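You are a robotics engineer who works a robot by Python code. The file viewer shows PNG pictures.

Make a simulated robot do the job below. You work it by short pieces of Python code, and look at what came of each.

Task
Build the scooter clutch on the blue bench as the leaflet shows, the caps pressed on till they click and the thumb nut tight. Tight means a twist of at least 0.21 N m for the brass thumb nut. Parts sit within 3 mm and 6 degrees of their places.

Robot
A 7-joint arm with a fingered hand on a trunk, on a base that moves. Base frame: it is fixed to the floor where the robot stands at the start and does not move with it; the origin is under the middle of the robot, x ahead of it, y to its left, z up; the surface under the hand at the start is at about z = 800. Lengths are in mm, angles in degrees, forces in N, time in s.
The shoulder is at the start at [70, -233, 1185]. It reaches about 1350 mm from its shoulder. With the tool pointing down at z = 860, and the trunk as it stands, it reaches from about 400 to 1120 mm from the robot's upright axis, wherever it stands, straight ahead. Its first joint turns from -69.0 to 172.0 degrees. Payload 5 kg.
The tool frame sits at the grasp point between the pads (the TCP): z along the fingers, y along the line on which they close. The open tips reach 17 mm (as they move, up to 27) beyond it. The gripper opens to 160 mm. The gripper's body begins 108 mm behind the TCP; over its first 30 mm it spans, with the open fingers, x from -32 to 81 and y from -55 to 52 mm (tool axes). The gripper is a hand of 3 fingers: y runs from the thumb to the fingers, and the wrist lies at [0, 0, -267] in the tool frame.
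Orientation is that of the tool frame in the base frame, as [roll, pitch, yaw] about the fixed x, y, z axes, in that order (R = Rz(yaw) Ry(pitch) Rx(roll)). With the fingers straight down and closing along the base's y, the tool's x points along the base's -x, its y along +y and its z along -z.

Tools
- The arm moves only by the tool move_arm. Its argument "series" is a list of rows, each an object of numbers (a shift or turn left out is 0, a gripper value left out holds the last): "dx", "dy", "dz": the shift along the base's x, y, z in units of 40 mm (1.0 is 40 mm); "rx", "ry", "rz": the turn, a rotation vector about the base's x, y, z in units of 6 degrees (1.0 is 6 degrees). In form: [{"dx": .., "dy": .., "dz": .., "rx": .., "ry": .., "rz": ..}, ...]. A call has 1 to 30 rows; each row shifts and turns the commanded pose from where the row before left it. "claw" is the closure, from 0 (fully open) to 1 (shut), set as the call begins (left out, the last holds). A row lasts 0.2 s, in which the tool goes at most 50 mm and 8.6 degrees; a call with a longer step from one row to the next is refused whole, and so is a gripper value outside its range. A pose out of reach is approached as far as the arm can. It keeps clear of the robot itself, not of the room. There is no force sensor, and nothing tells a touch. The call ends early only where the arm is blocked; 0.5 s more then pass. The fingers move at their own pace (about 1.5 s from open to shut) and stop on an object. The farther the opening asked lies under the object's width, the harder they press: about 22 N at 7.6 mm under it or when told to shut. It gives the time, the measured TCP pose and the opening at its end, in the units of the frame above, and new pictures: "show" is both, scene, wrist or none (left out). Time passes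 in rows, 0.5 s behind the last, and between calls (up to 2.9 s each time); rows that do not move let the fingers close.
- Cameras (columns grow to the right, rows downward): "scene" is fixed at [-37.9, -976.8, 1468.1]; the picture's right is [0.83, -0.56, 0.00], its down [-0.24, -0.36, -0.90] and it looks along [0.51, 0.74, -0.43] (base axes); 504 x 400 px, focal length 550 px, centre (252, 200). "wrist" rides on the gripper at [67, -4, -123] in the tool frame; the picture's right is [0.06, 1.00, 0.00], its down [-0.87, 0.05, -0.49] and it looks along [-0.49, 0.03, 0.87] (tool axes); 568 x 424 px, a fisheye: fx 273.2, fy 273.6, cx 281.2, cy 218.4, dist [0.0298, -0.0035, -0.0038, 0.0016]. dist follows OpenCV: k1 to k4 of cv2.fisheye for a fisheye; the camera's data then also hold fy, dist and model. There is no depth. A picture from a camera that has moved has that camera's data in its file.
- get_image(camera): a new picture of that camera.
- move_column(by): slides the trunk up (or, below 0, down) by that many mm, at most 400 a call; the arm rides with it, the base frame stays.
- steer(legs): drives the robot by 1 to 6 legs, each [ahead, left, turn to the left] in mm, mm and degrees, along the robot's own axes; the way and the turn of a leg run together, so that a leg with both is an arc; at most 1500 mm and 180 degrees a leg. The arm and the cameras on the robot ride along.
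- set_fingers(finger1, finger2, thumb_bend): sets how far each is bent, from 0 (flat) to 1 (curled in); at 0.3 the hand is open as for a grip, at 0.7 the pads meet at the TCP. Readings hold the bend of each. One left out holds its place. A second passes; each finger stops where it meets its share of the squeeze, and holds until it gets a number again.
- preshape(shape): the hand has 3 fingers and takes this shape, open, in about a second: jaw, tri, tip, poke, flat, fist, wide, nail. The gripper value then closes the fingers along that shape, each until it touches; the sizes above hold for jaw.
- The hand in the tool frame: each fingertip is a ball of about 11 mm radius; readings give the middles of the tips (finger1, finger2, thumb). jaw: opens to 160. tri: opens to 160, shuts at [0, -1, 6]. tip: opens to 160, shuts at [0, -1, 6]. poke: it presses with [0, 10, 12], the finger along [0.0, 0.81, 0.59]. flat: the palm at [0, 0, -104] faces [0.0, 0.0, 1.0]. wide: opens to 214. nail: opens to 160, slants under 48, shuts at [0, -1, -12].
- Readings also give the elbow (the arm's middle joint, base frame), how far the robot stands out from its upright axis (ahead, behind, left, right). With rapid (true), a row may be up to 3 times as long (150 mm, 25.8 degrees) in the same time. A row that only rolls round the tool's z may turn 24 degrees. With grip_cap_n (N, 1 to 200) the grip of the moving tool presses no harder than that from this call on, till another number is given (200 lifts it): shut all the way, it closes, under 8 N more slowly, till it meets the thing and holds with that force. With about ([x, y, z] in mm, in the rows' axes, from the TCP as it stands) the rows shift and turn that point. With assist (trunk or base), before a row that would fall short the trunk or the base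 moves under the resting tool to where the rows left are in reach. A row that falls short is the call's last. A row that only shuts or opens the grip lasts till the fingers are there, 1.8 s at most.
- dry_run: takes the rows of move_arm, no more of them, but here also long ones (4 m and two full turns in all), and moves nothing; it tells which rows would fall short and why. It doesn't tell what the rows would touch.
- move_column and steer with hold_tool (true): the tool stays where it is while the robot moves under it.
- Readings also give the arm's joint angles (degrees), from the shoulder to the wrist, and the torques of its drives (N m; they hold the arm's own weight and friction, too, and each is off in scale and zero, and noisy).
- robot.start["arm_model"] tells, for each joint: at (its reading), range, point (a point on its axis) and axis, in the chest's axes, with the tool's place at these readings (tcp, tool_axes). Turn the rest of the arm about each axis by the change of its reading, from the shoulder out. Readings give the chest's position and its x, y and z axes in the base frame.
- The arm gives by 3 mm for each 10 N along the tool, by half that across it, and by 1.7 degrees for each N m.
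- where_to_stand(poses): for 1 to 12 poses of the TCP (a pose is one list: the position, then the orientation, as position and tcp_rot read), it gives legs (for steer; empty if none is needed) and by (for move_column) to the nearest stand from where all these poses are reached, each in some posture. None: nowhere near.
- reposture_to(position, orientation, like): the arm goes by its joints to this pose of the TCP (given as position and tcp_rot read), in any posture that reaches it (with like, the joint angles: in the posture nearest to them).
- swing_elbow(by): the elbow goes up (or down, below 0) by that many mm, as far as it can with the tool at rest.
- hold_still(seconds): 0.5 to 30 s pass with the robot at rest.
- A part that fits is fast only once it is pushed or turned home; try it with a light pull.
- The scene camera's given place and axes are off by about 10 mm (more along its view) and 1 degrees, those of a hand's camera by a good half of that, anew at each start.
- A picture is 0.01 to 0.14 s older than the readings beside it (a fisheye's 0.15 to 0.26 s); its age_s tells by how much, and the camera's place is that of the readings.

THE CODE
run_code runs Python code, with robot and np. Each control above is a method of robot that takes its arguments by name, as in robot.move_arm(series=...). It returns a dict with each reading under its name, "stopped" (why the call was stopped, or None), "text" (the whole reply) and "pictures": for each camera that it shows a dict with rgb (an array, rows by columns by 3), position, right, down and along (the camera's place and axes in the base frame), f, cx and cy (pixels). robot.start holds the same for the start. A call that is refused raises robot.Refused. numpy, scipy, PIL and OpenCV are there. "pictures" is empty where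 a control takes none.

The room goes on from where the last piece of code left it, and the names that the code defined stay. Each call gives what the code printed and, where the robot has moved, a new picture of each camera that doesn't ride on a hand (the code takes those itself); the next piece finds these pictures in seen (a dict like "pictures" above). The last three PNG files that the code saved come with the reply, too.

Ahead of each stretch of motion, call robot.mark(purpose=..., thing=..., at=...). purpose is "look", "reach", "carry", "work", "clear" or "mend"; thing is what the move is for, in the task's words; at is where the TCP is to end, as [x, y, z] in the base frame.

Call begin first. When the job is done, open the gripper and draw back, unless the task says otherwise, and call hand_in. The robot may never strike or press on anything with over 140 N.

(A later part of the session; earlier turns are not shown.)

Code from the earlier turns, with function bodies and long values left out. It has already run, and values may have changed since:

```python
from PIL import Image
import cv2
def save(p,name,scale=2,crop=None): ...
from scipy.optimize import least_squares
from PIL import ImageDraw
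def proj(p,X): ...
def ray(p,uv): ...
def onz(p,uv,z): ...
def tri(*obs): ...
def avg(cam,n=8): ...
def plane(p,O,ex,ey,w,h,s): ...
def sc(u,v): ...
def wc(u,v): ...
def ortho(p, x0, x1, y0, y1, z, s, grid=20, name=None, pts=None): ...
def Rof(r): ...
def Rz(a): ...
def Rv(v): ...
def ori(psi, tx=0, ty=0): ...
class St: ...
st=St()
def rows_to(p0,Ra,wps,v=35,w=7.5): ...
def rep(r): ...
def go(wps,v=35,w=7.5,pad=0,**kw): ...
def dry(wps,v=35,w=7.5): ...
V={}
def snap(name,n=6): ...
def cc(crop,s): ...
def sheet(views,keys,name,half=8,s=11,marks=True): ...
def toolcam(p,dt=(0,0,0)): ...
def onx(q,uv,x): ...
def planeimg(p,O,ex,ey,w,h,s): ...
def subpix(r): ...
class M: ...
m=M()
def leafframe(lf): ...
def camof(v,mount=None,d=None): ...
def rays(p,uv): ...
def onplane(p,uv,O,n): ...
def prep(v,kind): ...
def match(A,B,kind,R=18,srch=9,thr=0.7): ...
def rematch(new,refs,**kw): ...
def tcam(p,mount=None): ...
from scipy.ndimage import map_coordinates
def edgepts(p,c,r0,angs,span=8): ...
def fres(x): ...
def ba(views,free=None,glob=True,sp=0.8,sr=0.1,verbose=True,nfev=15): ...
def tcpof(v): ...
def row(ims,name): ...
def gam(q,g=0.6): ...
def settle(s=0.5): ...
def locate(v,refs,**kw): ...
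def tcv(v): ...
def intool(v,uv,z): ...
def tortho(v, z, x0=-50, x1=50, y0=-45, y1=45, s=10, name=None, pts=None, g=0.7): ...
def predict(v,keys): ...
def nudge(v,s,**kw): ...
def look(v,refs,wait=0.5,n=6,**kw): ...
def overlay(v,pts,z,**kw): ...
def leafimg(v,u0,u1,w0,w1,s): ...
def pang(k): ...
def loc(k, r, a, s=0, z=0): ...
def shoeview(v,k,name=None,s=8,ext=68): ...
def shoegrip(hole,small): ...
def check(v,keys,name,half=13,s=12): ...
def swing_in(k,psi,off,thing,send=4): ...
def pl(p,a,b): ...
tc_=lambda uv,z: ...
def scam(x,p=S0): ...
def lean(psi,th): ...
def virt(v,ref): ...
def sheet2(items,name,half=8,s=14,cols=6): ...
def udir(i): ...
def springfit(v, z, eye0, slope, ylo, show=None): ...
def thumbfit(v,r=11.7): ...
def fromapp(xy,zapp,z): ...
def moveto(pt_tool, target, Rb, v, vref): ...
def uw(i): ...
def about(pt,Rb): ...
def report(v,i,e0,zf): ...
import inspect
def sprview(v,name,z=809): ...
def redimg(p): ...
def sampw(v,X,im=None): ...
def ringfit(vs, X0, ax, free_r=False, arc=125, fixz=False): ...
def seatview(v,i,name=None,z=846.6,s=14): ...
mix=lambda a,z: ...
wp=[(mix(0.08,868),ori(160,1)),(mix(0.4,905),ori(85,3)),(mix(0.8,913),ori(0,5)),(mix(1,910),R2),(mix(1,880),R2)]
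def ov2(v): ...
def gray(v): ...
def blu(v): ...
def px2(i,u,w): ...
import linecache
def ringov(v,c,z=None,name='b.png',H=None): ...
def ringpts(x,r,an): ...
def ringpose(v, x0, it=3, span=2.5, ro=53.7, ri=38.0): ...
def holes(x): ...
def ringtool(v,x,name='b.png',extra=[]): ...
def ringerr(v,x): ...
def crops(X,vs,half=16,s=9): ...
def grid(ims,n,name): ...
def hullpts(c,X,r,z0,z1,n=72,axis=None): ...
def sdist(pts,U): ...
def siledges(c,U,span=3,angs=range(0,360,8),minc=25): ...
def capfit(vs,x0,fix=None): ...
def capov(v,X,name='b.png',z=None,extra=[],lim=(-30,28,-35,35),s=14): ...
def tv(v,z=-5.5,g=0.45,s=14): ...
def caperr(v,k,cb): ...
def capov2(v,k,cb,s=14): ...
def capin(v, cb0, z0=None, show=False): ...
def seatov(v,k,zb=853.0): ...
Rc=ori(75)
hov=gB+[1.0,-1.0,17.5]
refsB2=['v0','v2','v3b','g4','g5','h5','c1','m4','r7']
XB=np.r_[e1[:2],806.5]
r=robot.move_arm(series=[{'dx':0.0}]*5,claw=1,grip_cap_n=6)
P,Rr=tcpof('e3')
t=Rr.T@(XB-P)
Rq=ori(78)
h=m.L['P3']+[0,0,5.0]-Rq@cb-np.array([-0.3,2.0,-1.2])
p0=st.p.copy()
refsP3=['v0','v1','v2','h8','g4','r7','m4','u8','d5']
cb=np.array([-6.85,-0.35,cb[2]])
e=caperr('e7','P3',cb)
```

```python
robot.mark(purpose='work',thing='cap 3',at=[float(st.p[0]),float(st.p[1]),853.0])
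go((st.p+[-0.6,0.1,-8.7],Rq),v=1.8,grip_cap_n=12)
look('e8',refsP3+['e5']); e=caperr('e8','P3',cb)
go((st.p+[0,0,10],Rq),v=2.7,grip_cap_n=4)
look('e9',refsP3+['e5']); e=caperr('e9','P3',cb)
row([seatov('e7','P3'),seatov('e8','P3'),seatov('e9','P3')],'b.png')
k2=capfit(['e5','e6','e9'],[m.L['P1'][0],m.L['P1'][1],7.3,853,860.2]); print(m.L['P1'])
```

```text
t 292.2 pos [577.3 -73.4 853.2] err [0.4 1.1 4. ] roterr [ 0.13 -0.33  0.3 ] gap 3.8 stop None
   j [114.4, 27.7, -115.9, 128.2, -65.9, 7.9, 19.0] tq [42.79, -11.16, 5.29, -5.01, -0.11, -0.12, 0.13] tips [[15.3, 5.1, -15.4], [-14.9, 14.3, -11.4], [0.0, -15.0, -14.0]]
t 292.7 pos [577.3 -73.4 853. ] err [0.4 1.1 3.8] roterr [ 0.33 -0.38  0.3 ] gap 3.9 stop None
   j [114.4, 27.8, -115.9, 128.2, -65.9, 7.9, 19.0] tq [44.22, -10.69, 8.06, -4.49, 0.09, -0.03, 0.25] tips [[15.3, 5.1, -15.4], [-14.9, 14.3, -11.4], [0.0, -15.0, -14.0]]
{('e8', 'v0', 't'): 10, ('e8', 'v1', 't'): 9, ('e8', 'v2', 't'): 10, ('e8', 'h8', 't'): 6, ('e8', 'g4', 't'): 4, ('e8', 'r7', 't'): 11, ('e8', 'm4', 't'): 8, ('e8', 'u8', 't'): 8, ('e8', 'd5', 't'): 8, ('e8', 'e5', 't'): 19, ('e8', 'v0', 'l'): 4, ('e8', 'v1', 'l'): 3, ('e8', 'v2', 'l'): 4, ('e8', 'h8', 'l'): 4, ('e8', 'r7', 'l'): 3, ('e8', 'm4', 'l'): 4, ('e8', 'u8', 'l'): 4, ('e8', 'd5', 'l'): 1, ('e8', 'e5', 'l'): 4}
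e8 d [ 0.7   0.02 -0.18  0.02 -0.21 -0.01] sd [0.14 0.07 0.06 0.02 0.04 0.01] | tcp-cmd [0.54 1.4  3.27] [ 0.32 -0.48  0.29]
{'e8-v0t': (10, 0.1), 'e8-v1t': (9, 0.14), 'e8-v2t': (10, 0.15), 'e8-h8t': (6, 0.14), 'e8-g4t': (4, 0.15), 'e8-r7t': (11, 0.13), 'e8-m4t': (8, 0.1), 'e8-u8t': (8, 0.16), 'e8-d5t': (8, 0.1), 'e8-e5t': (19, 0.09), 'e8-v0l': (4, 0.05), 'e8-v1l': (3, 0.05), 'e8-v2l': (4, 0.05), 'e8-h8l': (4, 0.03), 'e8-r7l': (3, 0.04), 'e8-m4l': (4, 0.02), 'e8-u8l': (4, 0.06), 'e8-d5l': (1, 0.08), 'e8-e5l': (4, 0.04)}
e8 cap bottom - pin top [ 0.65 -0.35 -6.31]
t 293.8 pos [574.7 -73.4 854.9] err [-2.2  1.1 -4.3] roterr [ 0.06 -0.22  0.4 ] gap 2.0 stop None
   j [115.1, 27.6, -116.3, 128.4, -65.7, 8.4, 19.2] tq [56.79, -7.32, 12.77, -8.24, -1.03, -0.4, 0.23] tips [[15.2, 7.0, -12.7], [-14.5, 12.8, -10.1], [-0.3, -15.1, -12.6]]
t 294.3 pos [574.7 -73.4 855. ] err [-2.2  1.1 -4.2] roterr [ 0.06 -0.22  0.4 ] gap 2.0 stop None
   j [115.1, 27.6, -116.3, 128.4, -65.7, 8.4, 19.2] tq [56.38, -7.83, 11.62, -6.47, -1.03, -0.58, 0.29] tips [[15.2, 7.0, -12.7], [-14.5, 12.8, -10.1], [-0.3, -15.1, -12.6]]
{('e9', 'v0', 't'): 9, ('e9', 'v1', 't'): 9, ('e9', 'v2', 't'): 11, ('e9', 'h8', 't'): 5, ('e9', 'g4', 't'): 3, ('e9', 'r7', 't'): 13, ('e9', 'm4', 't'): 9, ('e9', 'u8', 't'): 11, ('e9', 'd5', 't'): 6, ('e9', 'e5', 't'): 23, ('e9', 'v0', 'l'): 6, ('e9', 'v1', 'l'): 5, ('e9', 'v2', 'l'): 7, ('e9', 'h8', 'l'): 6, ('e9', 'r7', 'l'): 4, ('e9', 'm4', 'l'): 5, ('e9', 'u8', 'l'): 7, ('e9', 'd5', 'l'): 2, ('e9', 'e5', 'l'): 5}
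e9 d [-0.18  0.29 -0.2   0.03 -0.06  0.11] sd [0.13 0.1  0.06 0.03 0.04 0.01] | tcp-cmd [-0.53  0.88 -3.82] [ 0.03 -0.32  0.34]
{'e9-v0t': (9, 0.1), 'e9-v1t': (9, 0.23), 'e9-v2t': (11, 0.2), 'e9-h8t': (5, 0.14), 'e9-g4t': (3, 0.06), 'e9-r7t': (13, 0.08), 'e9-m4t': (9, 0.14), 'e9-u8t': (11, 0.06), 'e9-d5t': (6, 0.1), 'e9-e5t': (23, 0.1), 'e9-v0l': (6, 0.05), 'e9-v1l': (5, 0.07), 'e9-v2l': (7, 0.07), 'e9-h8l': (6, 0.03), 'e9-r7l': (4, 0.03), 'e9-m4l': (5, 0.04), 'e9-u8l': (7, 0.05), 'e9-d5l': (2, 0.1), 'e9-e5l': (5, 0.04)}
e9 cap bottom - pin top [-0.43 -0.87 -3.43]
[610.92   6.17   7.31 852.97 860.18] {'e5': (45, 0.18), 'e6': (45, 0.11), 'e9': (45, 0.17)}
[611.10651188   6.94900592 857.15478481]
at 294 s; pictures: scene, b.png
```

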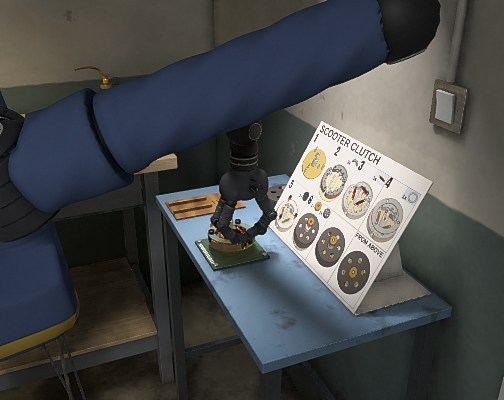

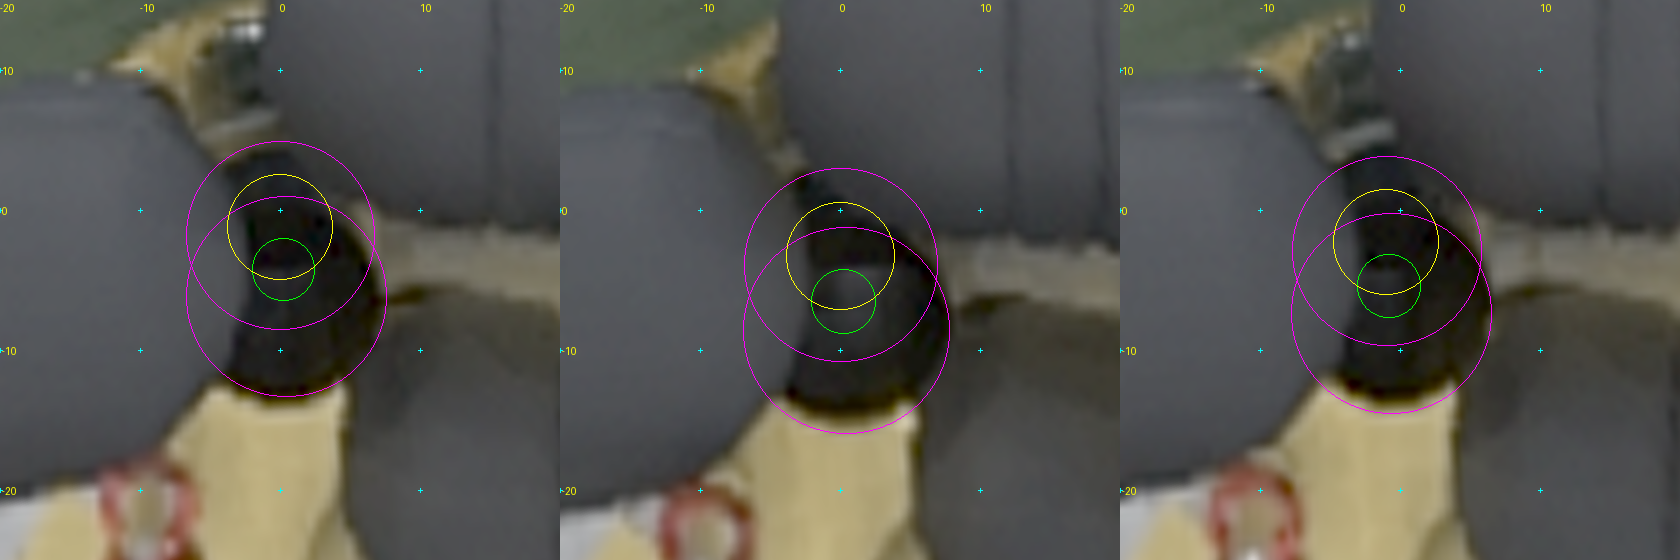

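```python
XD=np.array([855,110,825.])
vs=sorted([v for v in V if v!='p7a'],key=lambda v:np.linalg.norm(camof(v)['position']-XD))
keep=[]
for v in vs:
    if all(np.linalg.norm(camof(v)['position']-camof(w)['position'])>22 for w in keep): keep.append(v)
def crops2(X,vs,half=70,s=3):
    out=[]
    for v in vs:
        c=camof(v); uv=proj(c,X); d=X-c['position']
        if not(0<uv[0]<568 and 0<uv[1]<424) or d@c['along']<0.3*np.linalg.norm(d): continue
        a=gam(c,0.7)['rgb']; M=np.array([[s,0,-(uv[0]-half)*s],[0,s,-(uv[1]-half)*s]]); im=Image.fromarray(cv2.warpAffine(a,M,(int(2*half*s),int(2*half*s)),flags=cv2.INTER_CUBIC))
        ImageDraw.Draw(im).text((2,2),'%s d%.0f'%(v,np.linalg.norm(d)),fill=(255,0,0)); out.append(im)
    return out
ims=crops2(XD,keep,half=80,s=2); print(len(ims)); grid(ims[:20],5,'a.png')
```

```text
36
at 294 s; pictures: a.png
```

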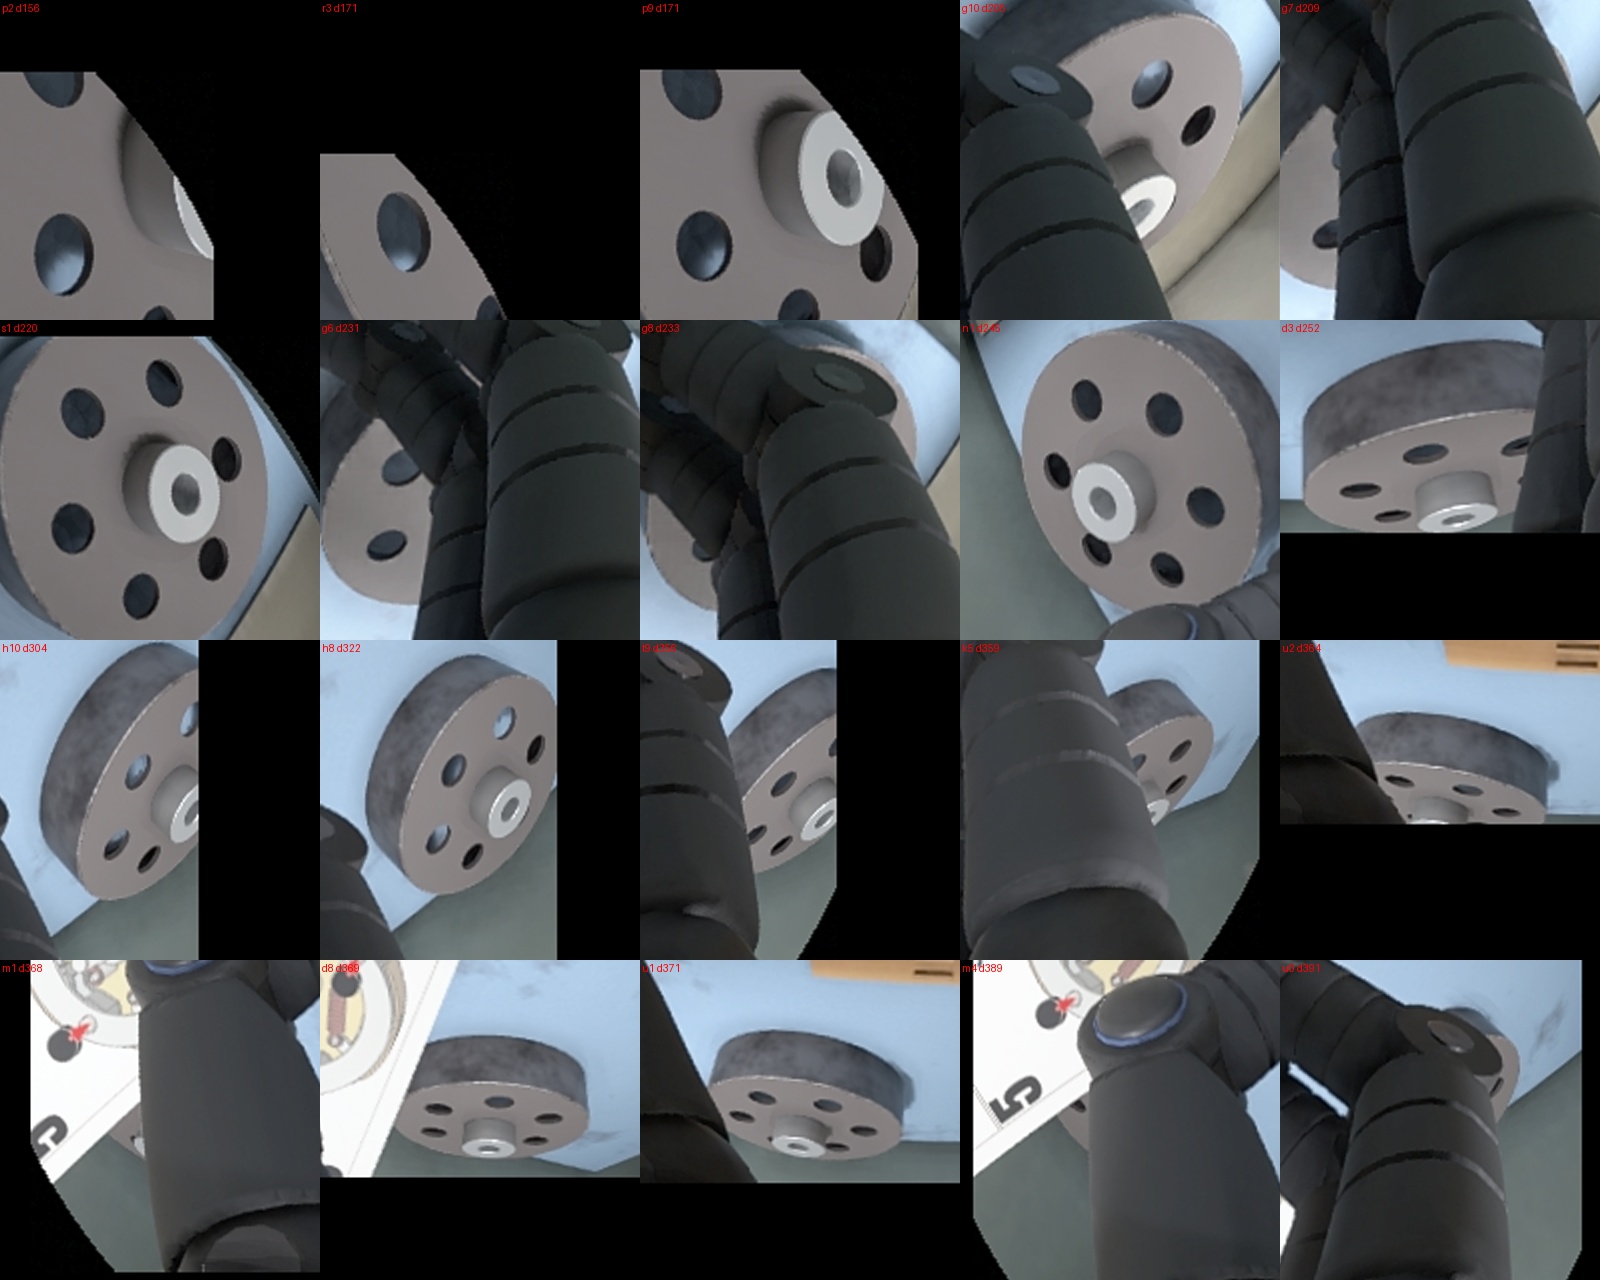

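```python
def unc(v,i,u,w,half=80,s=2):
    uv=proj(camof(v),XD); return np.array([(u-(i%5)*320)/s+uv[0]-half,(w-(i//5)*320)/s+uv[1]-half])
T=tri(*[(camof(v),unc(v,i,u,w)) for v,i,u,w in [('p9',2,843,178),('s1',5,185,494),('n1',8,1102,502),('d3',9,1457,520),('h8',11,510,809),('d8',16,488,1148),('u1',17,799,1146)]]); print(T)
HB=np.array(T[0])
def drumov(v,c,circs,half=90,s=3):
    cam=camof(v); uv=proj(cam,np.r_[c[:2],825]); a=gam(cam,0.7)['rgb']; M=np.array([[s,0,-(uv[0]-half)*s],[0,s,-(uv[1]-half)*s]]); im=Image.fromarray(cv2.warpAffine(a,M,(2*half*s,2*half*s),flags=cv2.INTER_CUBIC)); d=ImageDraw.Draw(im)
    an=np.linspace(0,2*np.pi,120)
    for r,z in circs:
        U=(proj(cam,np.c_[c[0]+r*np.cos(an),c[1]+r*np.sin(an),z+0*an])-uv+half)*s
        for p_ in U[::2]: d.point(tuple(p_),fill=(255,255,0)); d.point((p_[0]+1,p_[1]),fill=(255,0,0))
    return im
circ=[(5.8,HB[2]),(14.5,HB[2]),(14.5,HB[2]-15),(62.5,HB[2]-15),(62.5,799.2)]
grid([drumov(v,HB,circ) for v in ['s1','n1','d1','h8','u1','d5']],3,'a.png')
```

```text
(array([849.4, 114. , 845.8]), [array([ 0.6, -0.4]), array([ 0.4, -0.4]), array([ 0.3, -0. ]), array([ 0.5, -0.8]), array([-0.6,  0.1]), array([0.4, 0.2]), array([-0.4,  0.3])])
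at 294 s; pictures: a.png
```

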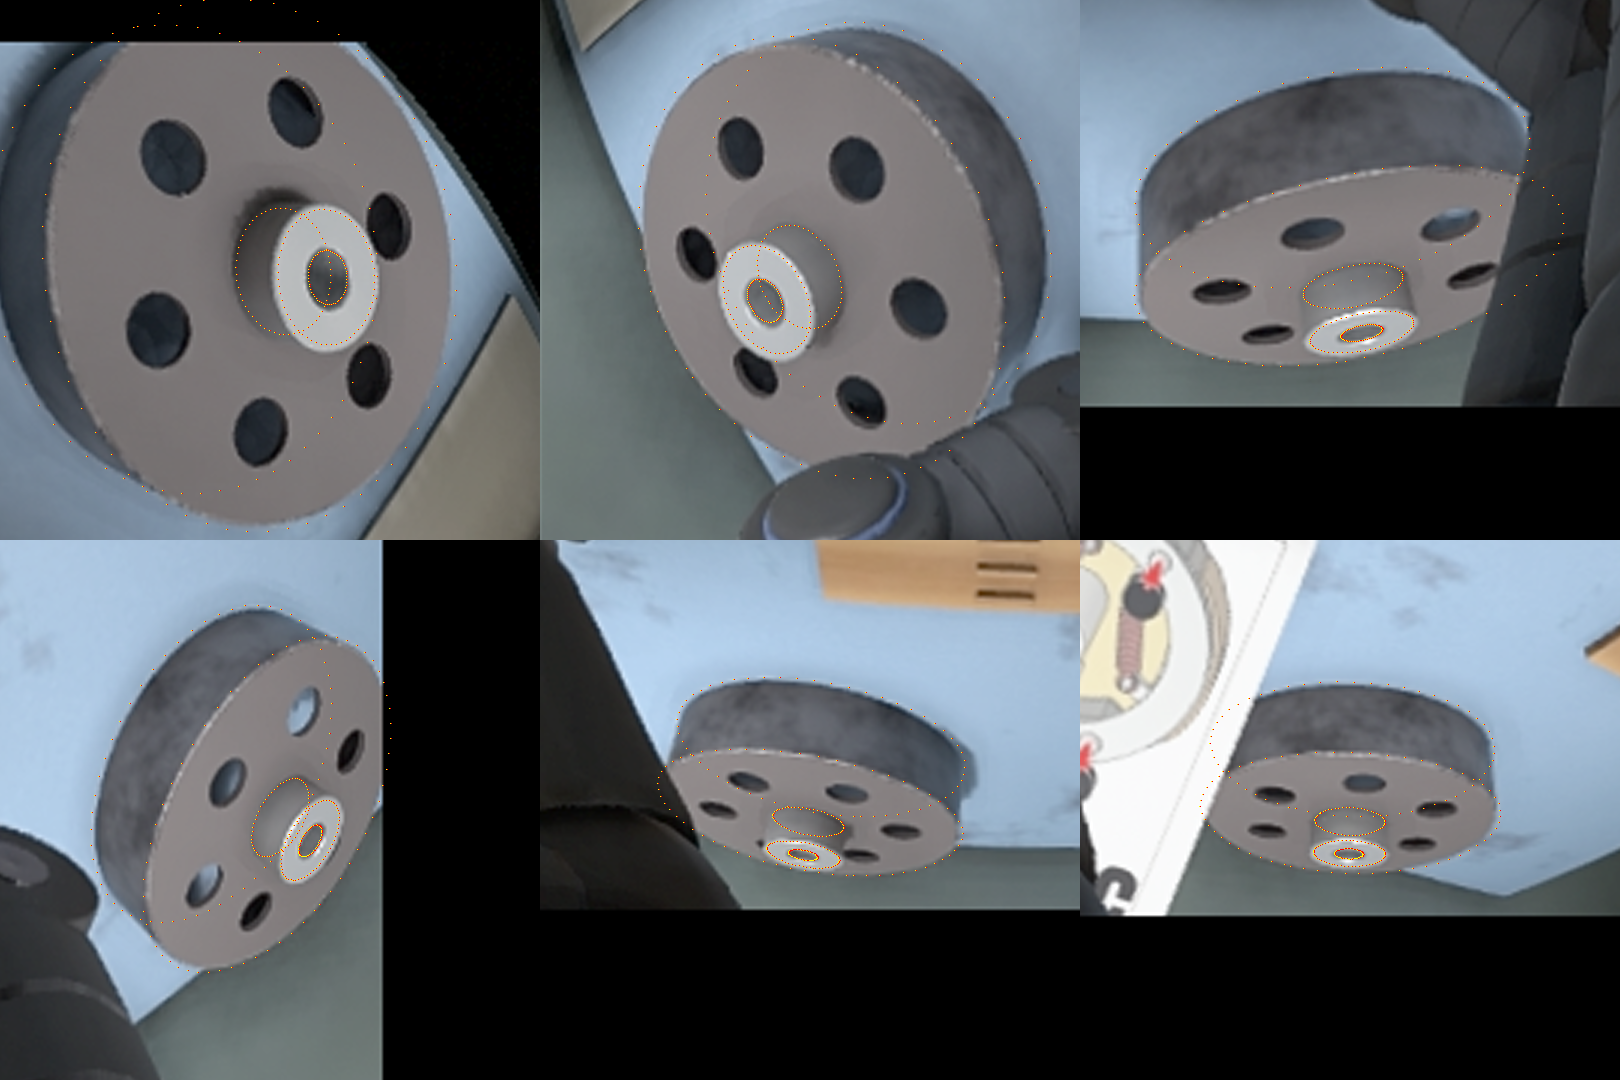

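```python
robot.mark(purpose='clear',thing='cap 3',at=[float(st.p[0]),float(st.p[1]),900.0])
r=robot.move_arm(series=[{'dx':0.0}]*2,claw=1-20/160,grip_cap_n=6); rep(r); print(r['text'])
go((st.p+[0,0,26],Rq),v=13)
look('e10',refsP3+['e5'])
k3=capfit(['e10'],[m.L['P3'][0],m.L['P3'][1],7.3,853,860.2]); print(m.L['P3'])
save(V['e10'],'a.png',2)
Rd=ori(-12); hubT=np.array([0,1.5,-14.3]); gD=HB-Rd@hubT; print(gD)
hov=gD+[1,-1.5,32]; p0=st.p.copy()
wp=[(p0+[0,5,34],ori(72)),(np.array([630,60,918.]),ori(35)),(np.array([730,135,905.]),ori(0)),(np.r_[hov[:2]+[-20,5],885],Rd),(hov,Rd)]
print(robot.dry_run(series=rows_to(st.p,st.R,wp+[(gD,Rd)],45,9))['text'])
```

```text
t 295.7 pos [575.1 -74.  857. ] err [-1.8  0.5 -2.2] roterr [ 0.04 -0.31  0.4 ] gap 20.0 stop None
   j [115.2, 27.6, -116.3, 128.4, -65.7, 8.5, 19.2] tq [56.21, -10.54, 12.91, -7.96, -0.11, -0.97, 0.1] tips [[15.2, 20.5, -12.3], [-15.2, 21.2, -11.8], [0.2, -22.1, -13.0]]
clock: 295.7
position: [575.1, -74.0, 857.0]
tcp_rot: [-179.7, 0.1, -101.6]
finger_gap: 20.0
shape: nail
bend: [0.71, 0.7, 0.55]
fingertips: [[15.2, 20.5, -12.3], [-15.2, 21.2, -11.8], [0.2, -22.1, -13.0]]
joint angles: [115.2, 27.6, -116.3, 128.4, -65.7, 8.5, 19.2]
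joint torques: [56.21, -10.54, 12.91, -7.96, -0.11, -0.97, 0.1]
elbow: [541.4, -462.4, 1390.1]
joints allow a turn about the tool's z of: [150.0, -190.0]
trunk travel left (down, up): [-575.0, 365.0]
robot x, y, heading: [-3.8, -1.4, -0.1]
stands out: [664.0, 280.0, 280.0, 559.0]
chest position: [5.2, -2.6, 1184.7]
chest axes: [[1.0, 0.0, -0.0043], [0.0, 1.0, 0.0031], [0.0043, -0.0031, 1.0]]
t 296.6 pos [577.5 -73.2 883.1] err [ 0.6  1.3 -2.1] roterr [ 0.02 -0.41  0.4 ] gap 20.1 stop None
   j [117.0, 28.0, -114.7, 128.6, -66.8, 11.1, 19.4] tq [53.57, -10.09, 11.25, -8.49, -0.25, -0.74, 0.32] tips [[15.2, 20.5, -12.3], [-15.2, 21.2, -11.8], [0.2, -22.1, -13.0]]
t 297.1 pos [577.7 -73.7 882.8] err [ 0.8  0.8 -2.4] roterr [-0.06 -0.29  0.4 ] gap 20.1 stop None
   j [116.9, 28.1, -114.8, 128.6, -66.8, 11.1, 19.4] tq [53.63, -10.19, 13.62, -8.81, -0.28, -1.1, 0.22] tips [[15.2, 20.5, -12.3], [-15.2, 21.2, -11.8], [0.2, -22.1, -13.0]]
{('e10', 'v0', 't'): 21, ('e10', 'v1', 't'): 18, ('e10', 'v2', 't'): 12, ('e10', 'h8', 't'): 10, ('e10', 'g4', 't'): 5, ('e10', 'r7', 't'): 24, ('e10', 'm4', 't'): 12, ('e10', 'u8', 't'): 12, ('e10', 'd5', 't'): 16, ('e10', 'e5', 't'): 26, ('e10', 'v0', 'l'): 7, ('e10', 'v1', 'l'): 7, ('e10', 'v2', 'l'): 10, ('e10', 'h8', 'l'): 7, ('e10', 'r7', 'l'): 5, ('e10', 'm4', 'l'): 3, ('e10', 'u8', 'l'): 6, ('e10', 'd5', 'l'): 6, ('e10', 'e5', 'l'): 6}
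e10 d [ 1.31 -0.53  0.02 -0.02  0.09  0.11] sd [0.14 0.06 0.06 0.01 0.03 0.01] | tcp-cmd [-0.41  0.72 -3.3 ] [ 0.06 -0.12  0.39]
{'e10-v0t': (21, 0.11), 'e10-v1t': (18, 0.16), 'e10-v2t': (12, 0.15), 'e10-h8t': (10, 0.2), 'e10-g4t': (5, 0.15), 'e10-r7t': (24, 0.14), 'e10-m4t': (12, 0.15), 'e10-u8t': (12, 0.18), 'e10-d5t': (16, 0.11), 'e10-e5t': (26, 0.18), 'e10-v0l': (7, 0.07), 'e10-v1l': (7, 0.07), 'e10-v2l': (10, 0.07), 'e10-h8l': (7, 0.05), 'e10-r7l': (5, 0.04), 'e10-m4l': (3, 0.02), 'e10-u8l': (6, 0.07), 'e10-d5l': (6, 0.09), 'e10-e5l': (6, 0.05)}
Traceback (most recent call last):
  File "code142", line 5, in <module>
    k3=capfit(['e10'],[m.L['P3'][0],m.L['P3'][1],7.3,853,860.2]); print(m.L['P3'])
  File "code118", line 22, in capfit
    f=least_squares(res,x,loss='soft_l1',f_scale=0.3); x=f.x
  File "code118", line 21, in res
    return np.concatenate(r)
           ~~~~~~~~~~~~~~^^^
ValueError: need at least one array to concatenate
at 297 s; pictures: scene
```

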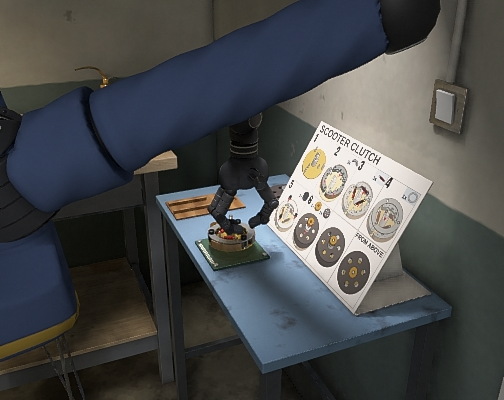

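```python
save(V['e10'],'a.png',2)
def capchk(v,k,half=20,s=10):
    cam=camof(v); X=np.r_[m.L[k][:2],856.5]; uv=proj(cam,X); a=gam(cam,0.55)['rgb']; M=np.array([[s,0,-(uv[0]-half)*s],[0,s,-(uv[1]-half)*s]]); im=Image.fromarray(cv2.warpAffine(a,M,(2*half*s,2*half*s),flags=cv2.INTER_CUBIC)); d=ImageDraw.Draw(im)
    for p_ in (hullpts(cam,X,7.3,853,860.2,48)-uv+half)*s: d.ellipse([p_[0]-1,p_[1]-1,p_[0]+1,p_[1]+1],fill=(255,0,255))
    return im
grid([capchk('e10',k) for k in ['P1','P2','P3']],3,'b.png')
Rd=ori(-12); hubT=np.array([0,1.5,-14.3]); gD=HB-Rd@hubT; print(gD)
hov=gD+[1,-1.5,32]; p0=st.p.copy()
wp=[(p0+[0,5,34],ori(72)),(np.array([630,60,918.]),ori(35)),(np.array([730,135,905.]),ori(0)),(np.r_[hov[:2]+[-20,5],885],Rd),(hov,Rd)]
print(robot.dry_run(series=rows_to(st.p,st.R,wp+[(gD,Rd)],45,9))['text'])
```

```text
[849.08813246 112.5327786  831.5       ]
every row is in reach
fingertips at the last pose, as now bent (base frame): [[838.0, 137.0, 843.0], [867.0, 132.0, 843.0], [844.0, 93.0, 844.0]]
at 297 s; pictures: scene, a.png, b.png
```

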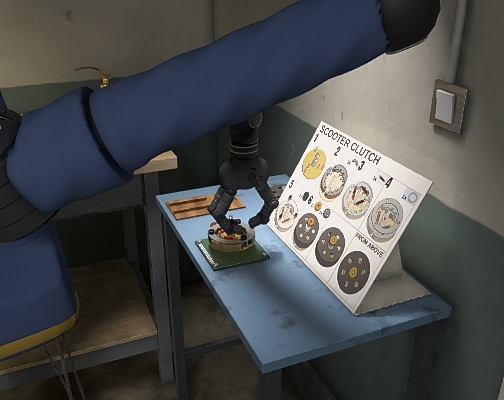

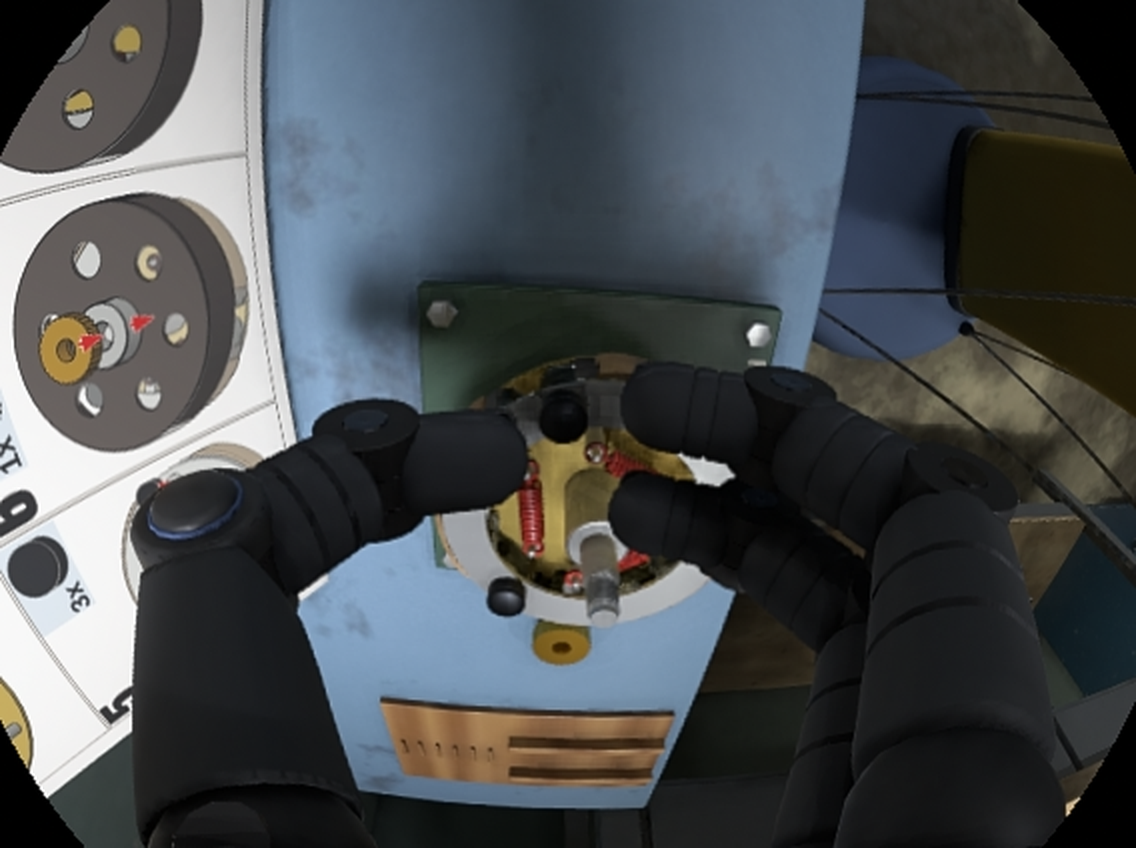

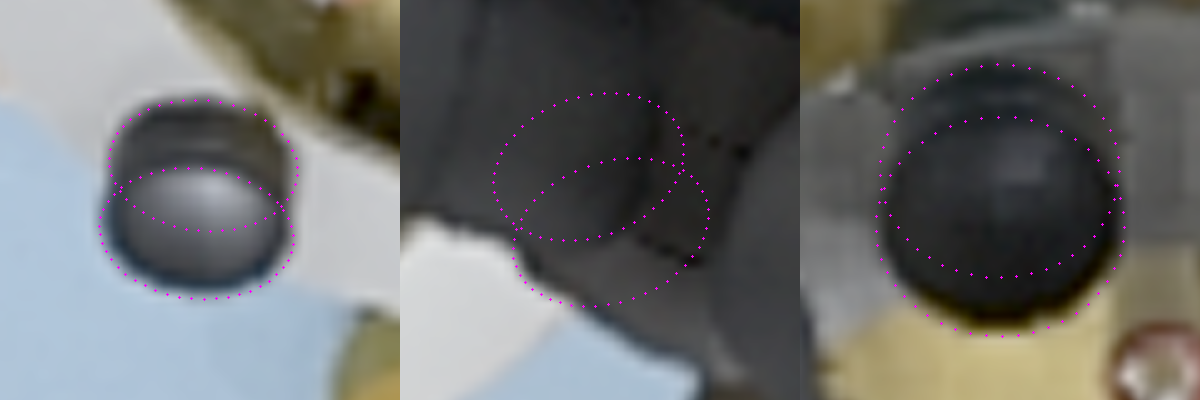

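```python
robot.mark(purpose='reach',thing='drum',at=[float(x) for x in gD])
r=go(wp,v=30,w=7.5,claw=1-44/160,grip_cap_n=200); print(r['elbow'])
refsD=['v0','s1','n1','g6','g8','d1','u1','h8']
look('f1',refsD)
P,Rr=tcpof('f1'); print(Rr.T@(HB-P))
def hubov(v,H,name='b.png',lim=(-66,66,-70,70),s=7):
    P,Rr=tcpof(v); t=Rr.T@(H-P)
    return overlay(v,[(H,6.3),(H,15.3),(H-[0,0,15],15.3),(H-[0,0,15],61.7)],t[2],x0=lim[0],x1=lim[1],y0=lim[2],y1=lim[3],s=s,name=name)
hubov('f1',HB); save(V['f1'],'a.png',2)
```

```text
t 301.0 pos [845.5 110.  863.8] err [-4.6 -1.   0.3] roterr [-0.   0.   0.2] gap 42.3 stop None
   j [108.3, 3.8, -116.1, 78.2, -69.3, 22.5, 86.2] tq [72.37, -2.02, 13.64, -10.91, -0.19, -0.79, 0.17] tips [[16.0, 32.0, -11.7], [-14.5, 33.1, -12.1], [-0.4, -34.1, -12.3]]
[607.5, -237.6, 1344.3]
t 301.5 pos [847.4 110.2 863.5] err [-2.7 -0.8  0. ] roterr [-0.02 -0.1   0.2 ] gap 42.3 stop None
   j [108.3, 3.8, -116.1, 78.2, -69.3, 22.5, 86.2] tq [73.76, 0.16, 13.63, -10.45, -0.25, -1.06, 0.14] tips [[16.0, 32.0, -11.7], [-14.5, 33.1, -12.1], [-0.4, -34.1, -12.3]]
{('f1', 'v0', 't'): 3, ('f1', 's1', 't'): 3, ('f1', 'n1', 't'): 4, ('f1', 'g6', 't'): 6, ('f1', 'g8', 't'): 1, ('f1', 'd1', 't'): 2, ('f1', 'u1', 't'): 3, ('f1', 'h8', 't'): 2, ('f1', 'v0', 'l'): 4, ('f1', 's1', 'l'): 2}
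f1 d [-0.73  0.35  0.26 -0.1   0.11  0.09] sd [0.22 0.29 0.09 0.06 0.07 0.02] | tcp-cmd [-2.39 -3.08 -2.02] [-0.   -0.02  0.18]
{'f1-v0t': (3, 0.04), 'f1-s1t': (3, 0.11), 'f1-n1t': (4, 0.06), 'f1-g6t': (6, 0.08), 'f1-g8t': (1, 0.21), 'f1-d1t': (2, 0.24), 'f1-u1t': (3, 0.02), 'f1-h8t': (2, 0.34), 'f1-v0l': (4, 0.05), 'f1-s1l': (2, 0.06)}
[-0.42068308  6.26822489 15.68056619]
at 302 s; pictures: scene, b.png, a.png
```

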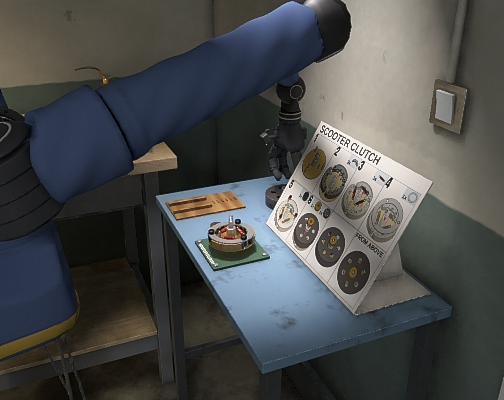

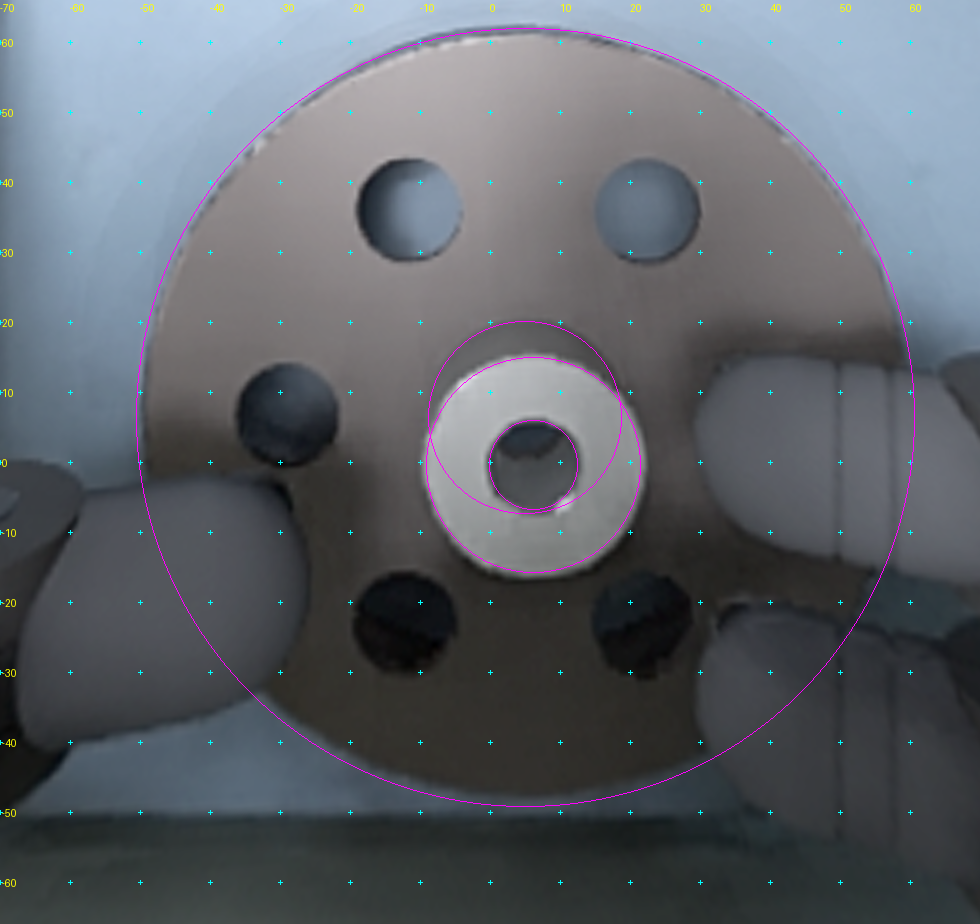

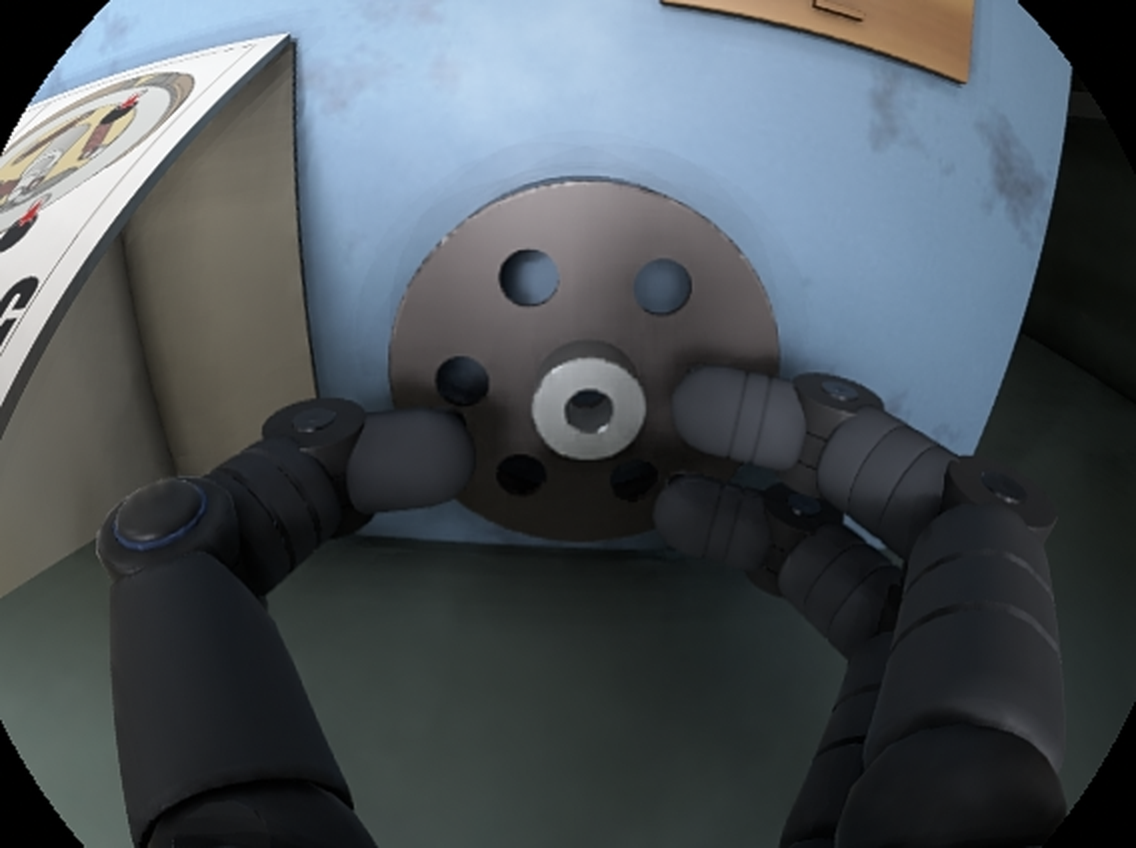

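```python
def circedges(cam,g_,C,R_,r,angs,sg,span,thr=0.5):
    out=[]; t=np.arange(r-span,r+span+1e-6,0.05)
    for a in np.radians(np.array(list(angs),float)):
        X=C+np.c_[t*np.cos(a),t*np.sin(a),0*t]@R_.T; uv=proj(cam,X)
        if uv.min()<3 or uv[:,0].max()>564 or uv[:,1].max()>420: continue
        pr=map_coordinates(g_,[uv[:,1],uv[:,0]],order=3,mode='nearest'); d=np.gradient(pr); d=np.abs(d) if sg==0 else d*sg; i=np.argmax(d)
        if 2<i<len(t)-3 and d[i]>thr: out.append(uv[i])
    return np.array(out).reshape(-1,2)
def onplane(cam,uv,C,R_):
    D=rays(cam,uv)@R_; o=R_.T@(cam['position']-C); return o[:2]+D[:,:2]*(-o[2]/D[:,2:])
I3=np.eye(3)
def fitcirc(vs,x0,angs,sg,spans=(2,1.2,0.8),thr=0.5):
    x=np.array(x0,float)
    for sp in spans:
        E={v:circedges(camof(v),gray(V[v]['rgb']),x[:3],I3,x[3],angs(v) if callable(angs) else angs,sg,sp,thr) for v in vs}; E={v:e for v,e in E.items() if len(e)>4}
        f=least_squares(lambda y:np.concatenate([np.linalg.norm(onplane(camof(v),E[v],y[:3],I3),axis=1)-y[3] for v in E]),x,loss='soft_l1',f_scale=0.15); x=f.x
    print(x.round(2),{v:len(E[v]) for v in E},np.median(np.abs(f.fun)).round(2)); return x
vs=['f1','s1','n1','h8','d1']
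hub=fitcirc(vs,np.r_[HB,15.6],range(0,360,6),-1)
bore=fitcirc(['f1','s1','n1'],np.r_[HB,6.3],range(0,360,10),1)
P,Rr=tcpof('f1'); Hh=[]
for t in ([36,-11.6],[35.8,22.4],[6.8,-28.9],[-22.8,-12.2]):
    X=onz(camof('f1'),proj(tcv('f1'),np.r_[t,15.68]),830.5); Hh.append(fitcirc(['f1','s1','n1'],np.r_[X,8.0],range(0,360,10),1))
Hh=np.array(Hh); print(np.linalg.norm(Hh[:,:2]-hub[:2],axis=1),np.degrees(np.arctan2(Hh[:,1]-hub[1],Hh[:,0]-hub[0])))
```

```text
[849.28 114.12 846.07  15.85] {'f1': 60, 's1': 60, 'n1': 55, 'h8': 55, 'd1': 44} 0.21
[849.12 114.21 846.28   6.63] {'f1': 34, 's1': 36, 'n1': 36} 0.19
[813.32 102.78 831.12   8.34] {'f1': 33, 's1': 36, 'n1': 36} 0.1
[821.28 139.7  831.01   8.36] {'f1': 36, 's1': 36, 'n1': 36} 0.1
[841.28  77.31 831.17   8.27] {'f1': 36, 's1': 36, 'n1': 36} 0.15
[877.28  88.83 831.19   8.3 ] {'f1': 32, 's1': 35, 'n1': 35} 0.2
[37.69751669 37.92456173 37.66612286 37.7268311 ] [-162.50610284  137.5802701  -102.25467885  -42.08137673]
at 302 s; pictures: none, as the robot has not moved
```

```python
HB=np.array([849.25,114.15,846.1])
g=moveto(np.array([0,2.5,-14.4]),HB,Rd,0,'f1')+[-0.5,-1.0,-0.3]; print(g-st.p)
go([(np.r_[g[:2],g[2]+16],Rd),(g,Rd)],v=8)
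look('f2',refsD+['f1'])
P,Rr=tcpof('f2'); t=Rr.T@(HB-P); print(t); hubov('f2',HB)
```

```text
[  0.54202134   2.75146278 -30.08031759]
t 302.9 pos [849.9 114.6 832.1] err [-0.7  0.8 -1.3] roterr [-0.02 -0.1   0.2 ] gap 42.3 stop None
   j [106.6, 2.9, -117.3, 77.3, -67.6, 21.4, 86.6] tq [74.07, -1.23, 14.7, -13.45, -0.08, -0.92, 0.28] tips [[16.0, 32.0, -11.7], [-14.5, 33.1, -12.1], [-0.4, -34.1, -12.3]]
t 303.4 pos [849.8 114.7 832. ] err [-0.8  0.9 -1.4] roterr [-0.02 -0.1   0.2 ] gap 42.3 stop None
   j [106.6, 2.9, -117.3, 77.3, -67.6, 21.4, 86.6] tq [74.56, -1.53, 14.67, -10.19, 0.03, -0.89, 0.05] tips [[16.0, 32.0, -11.7], [-14.5, 33.1, -12.1], [-0.4, -34.1, -12.3]]
{('f2', 'v0', 't'): 7, ('f2', 's1', 't'): 3, ('f2', 'n1', 't'): 6, ('f2', 'g6', 't'): 5, ('f2', 'g8', 't'): 1, ('f2', 'd1', 't'): 2, ('f2', 'u1', 't'): 3, ('f2', 'h8', 't'): 1, ('f2', 'f1', 't'): 7}
Traceback (most recent call last):
  File "code16", line 41, in ba
    f0,J=jac(x); H=J.T@J+1e-6*np.eye(len(x)); dx=-np.linalg.solve(H,J.T@f0); a=1.0
         ~~~^^^
  File "code16", line 36, in jac
    f0=f(x); J=np.empty((len(f0),len(x)))
  File "code16", line 18, in f
    Xa=onplane(C[a],r[:,:2],Op,nn); Xb=onplane(C[b],r[:,2:],Op,nn)
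  File "code145", line 10, in onplane
    D=rays(cam,uv)@R_; o=R_.T@(cam['position']-C); return o[:2]+D[:,:2]*(-o[2]/D[:,2:])
                                                          ~^^^^
IndexError: invalid index to scalar variable.
at 303 s; pictures: scene
```

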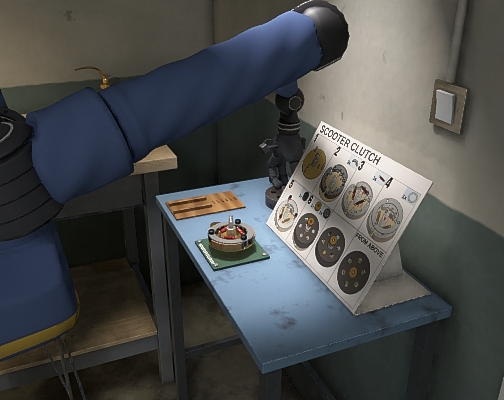

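```python
def circuv(cam,uv,C,R_):
    D=rays(cam,uv)@R_; o=R_.T@(cam['position']-C); return o[:2]+D[:,:2]*(-o[2]/D[:,2:])
exec(inspect.getsource(fitcirc).replace('onplane','circuv'))
for i in range(1,140):
    L=linecache.getlines('code%d'%i)
    for j,l in enumerate(L):
        if l.startswith('def onplane'):
            k=j+1
            while k<len(L) and L[k].startswith(' '): k+=1
            src=''.join(L[j:k]); print(i,src)
exec(src)
look('f2',refsD+['f1'],wait=0)
P,Rr=tcpof('f2'); t=Rr.T@(HB-P); print(t); hubov('f2',HB)
```

```text
12 def onplane(p,uv,O,n):
    d=rays(p,uv); return p['position']+d*(((O-p['position'])@n)/(d@n))[:,None]

{('f2', 'v0', 't'): 8, ('f2', 's1', 't'): 3, ('f2', 'n1', 't'): 7, ('f2', 'g6', 't'): 5, ('f2', 'g8', 't'): 1, ('f2', 'd1', 't'): 3, ('f2', 'u1', 't'): 3, ('f2', 'h8', 't'): 2, ('f2', 'f1', 't'): 5}
f2 d [-1.18 -1.07 -1.05 -0.09  0.05  0.02] sd [0.24 0.22 0.12 0.06 0.09 0.02] | tcp-cmd [-1.38 -0.58 -2.29] [ 0.03 -0.06  0.2 ]
{'f2-v0t': (8, 0.07), 'f2-s1t': (3, 0.13), 'f2-n1t': (7, 0.07), 'f2-g6t': (5, 0.1), 'f2-g8t': (1, 0.22), 'f2-d1t': (3, 0.27), 'f2-u1t': (3, 0.05), 'f2-h8t': (2, 0.17), 'f2-f1t': (5, 0.03)}
[  0.17734706   0.93892578 -14.97351419]
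at 303 s; pictures: b.png
```

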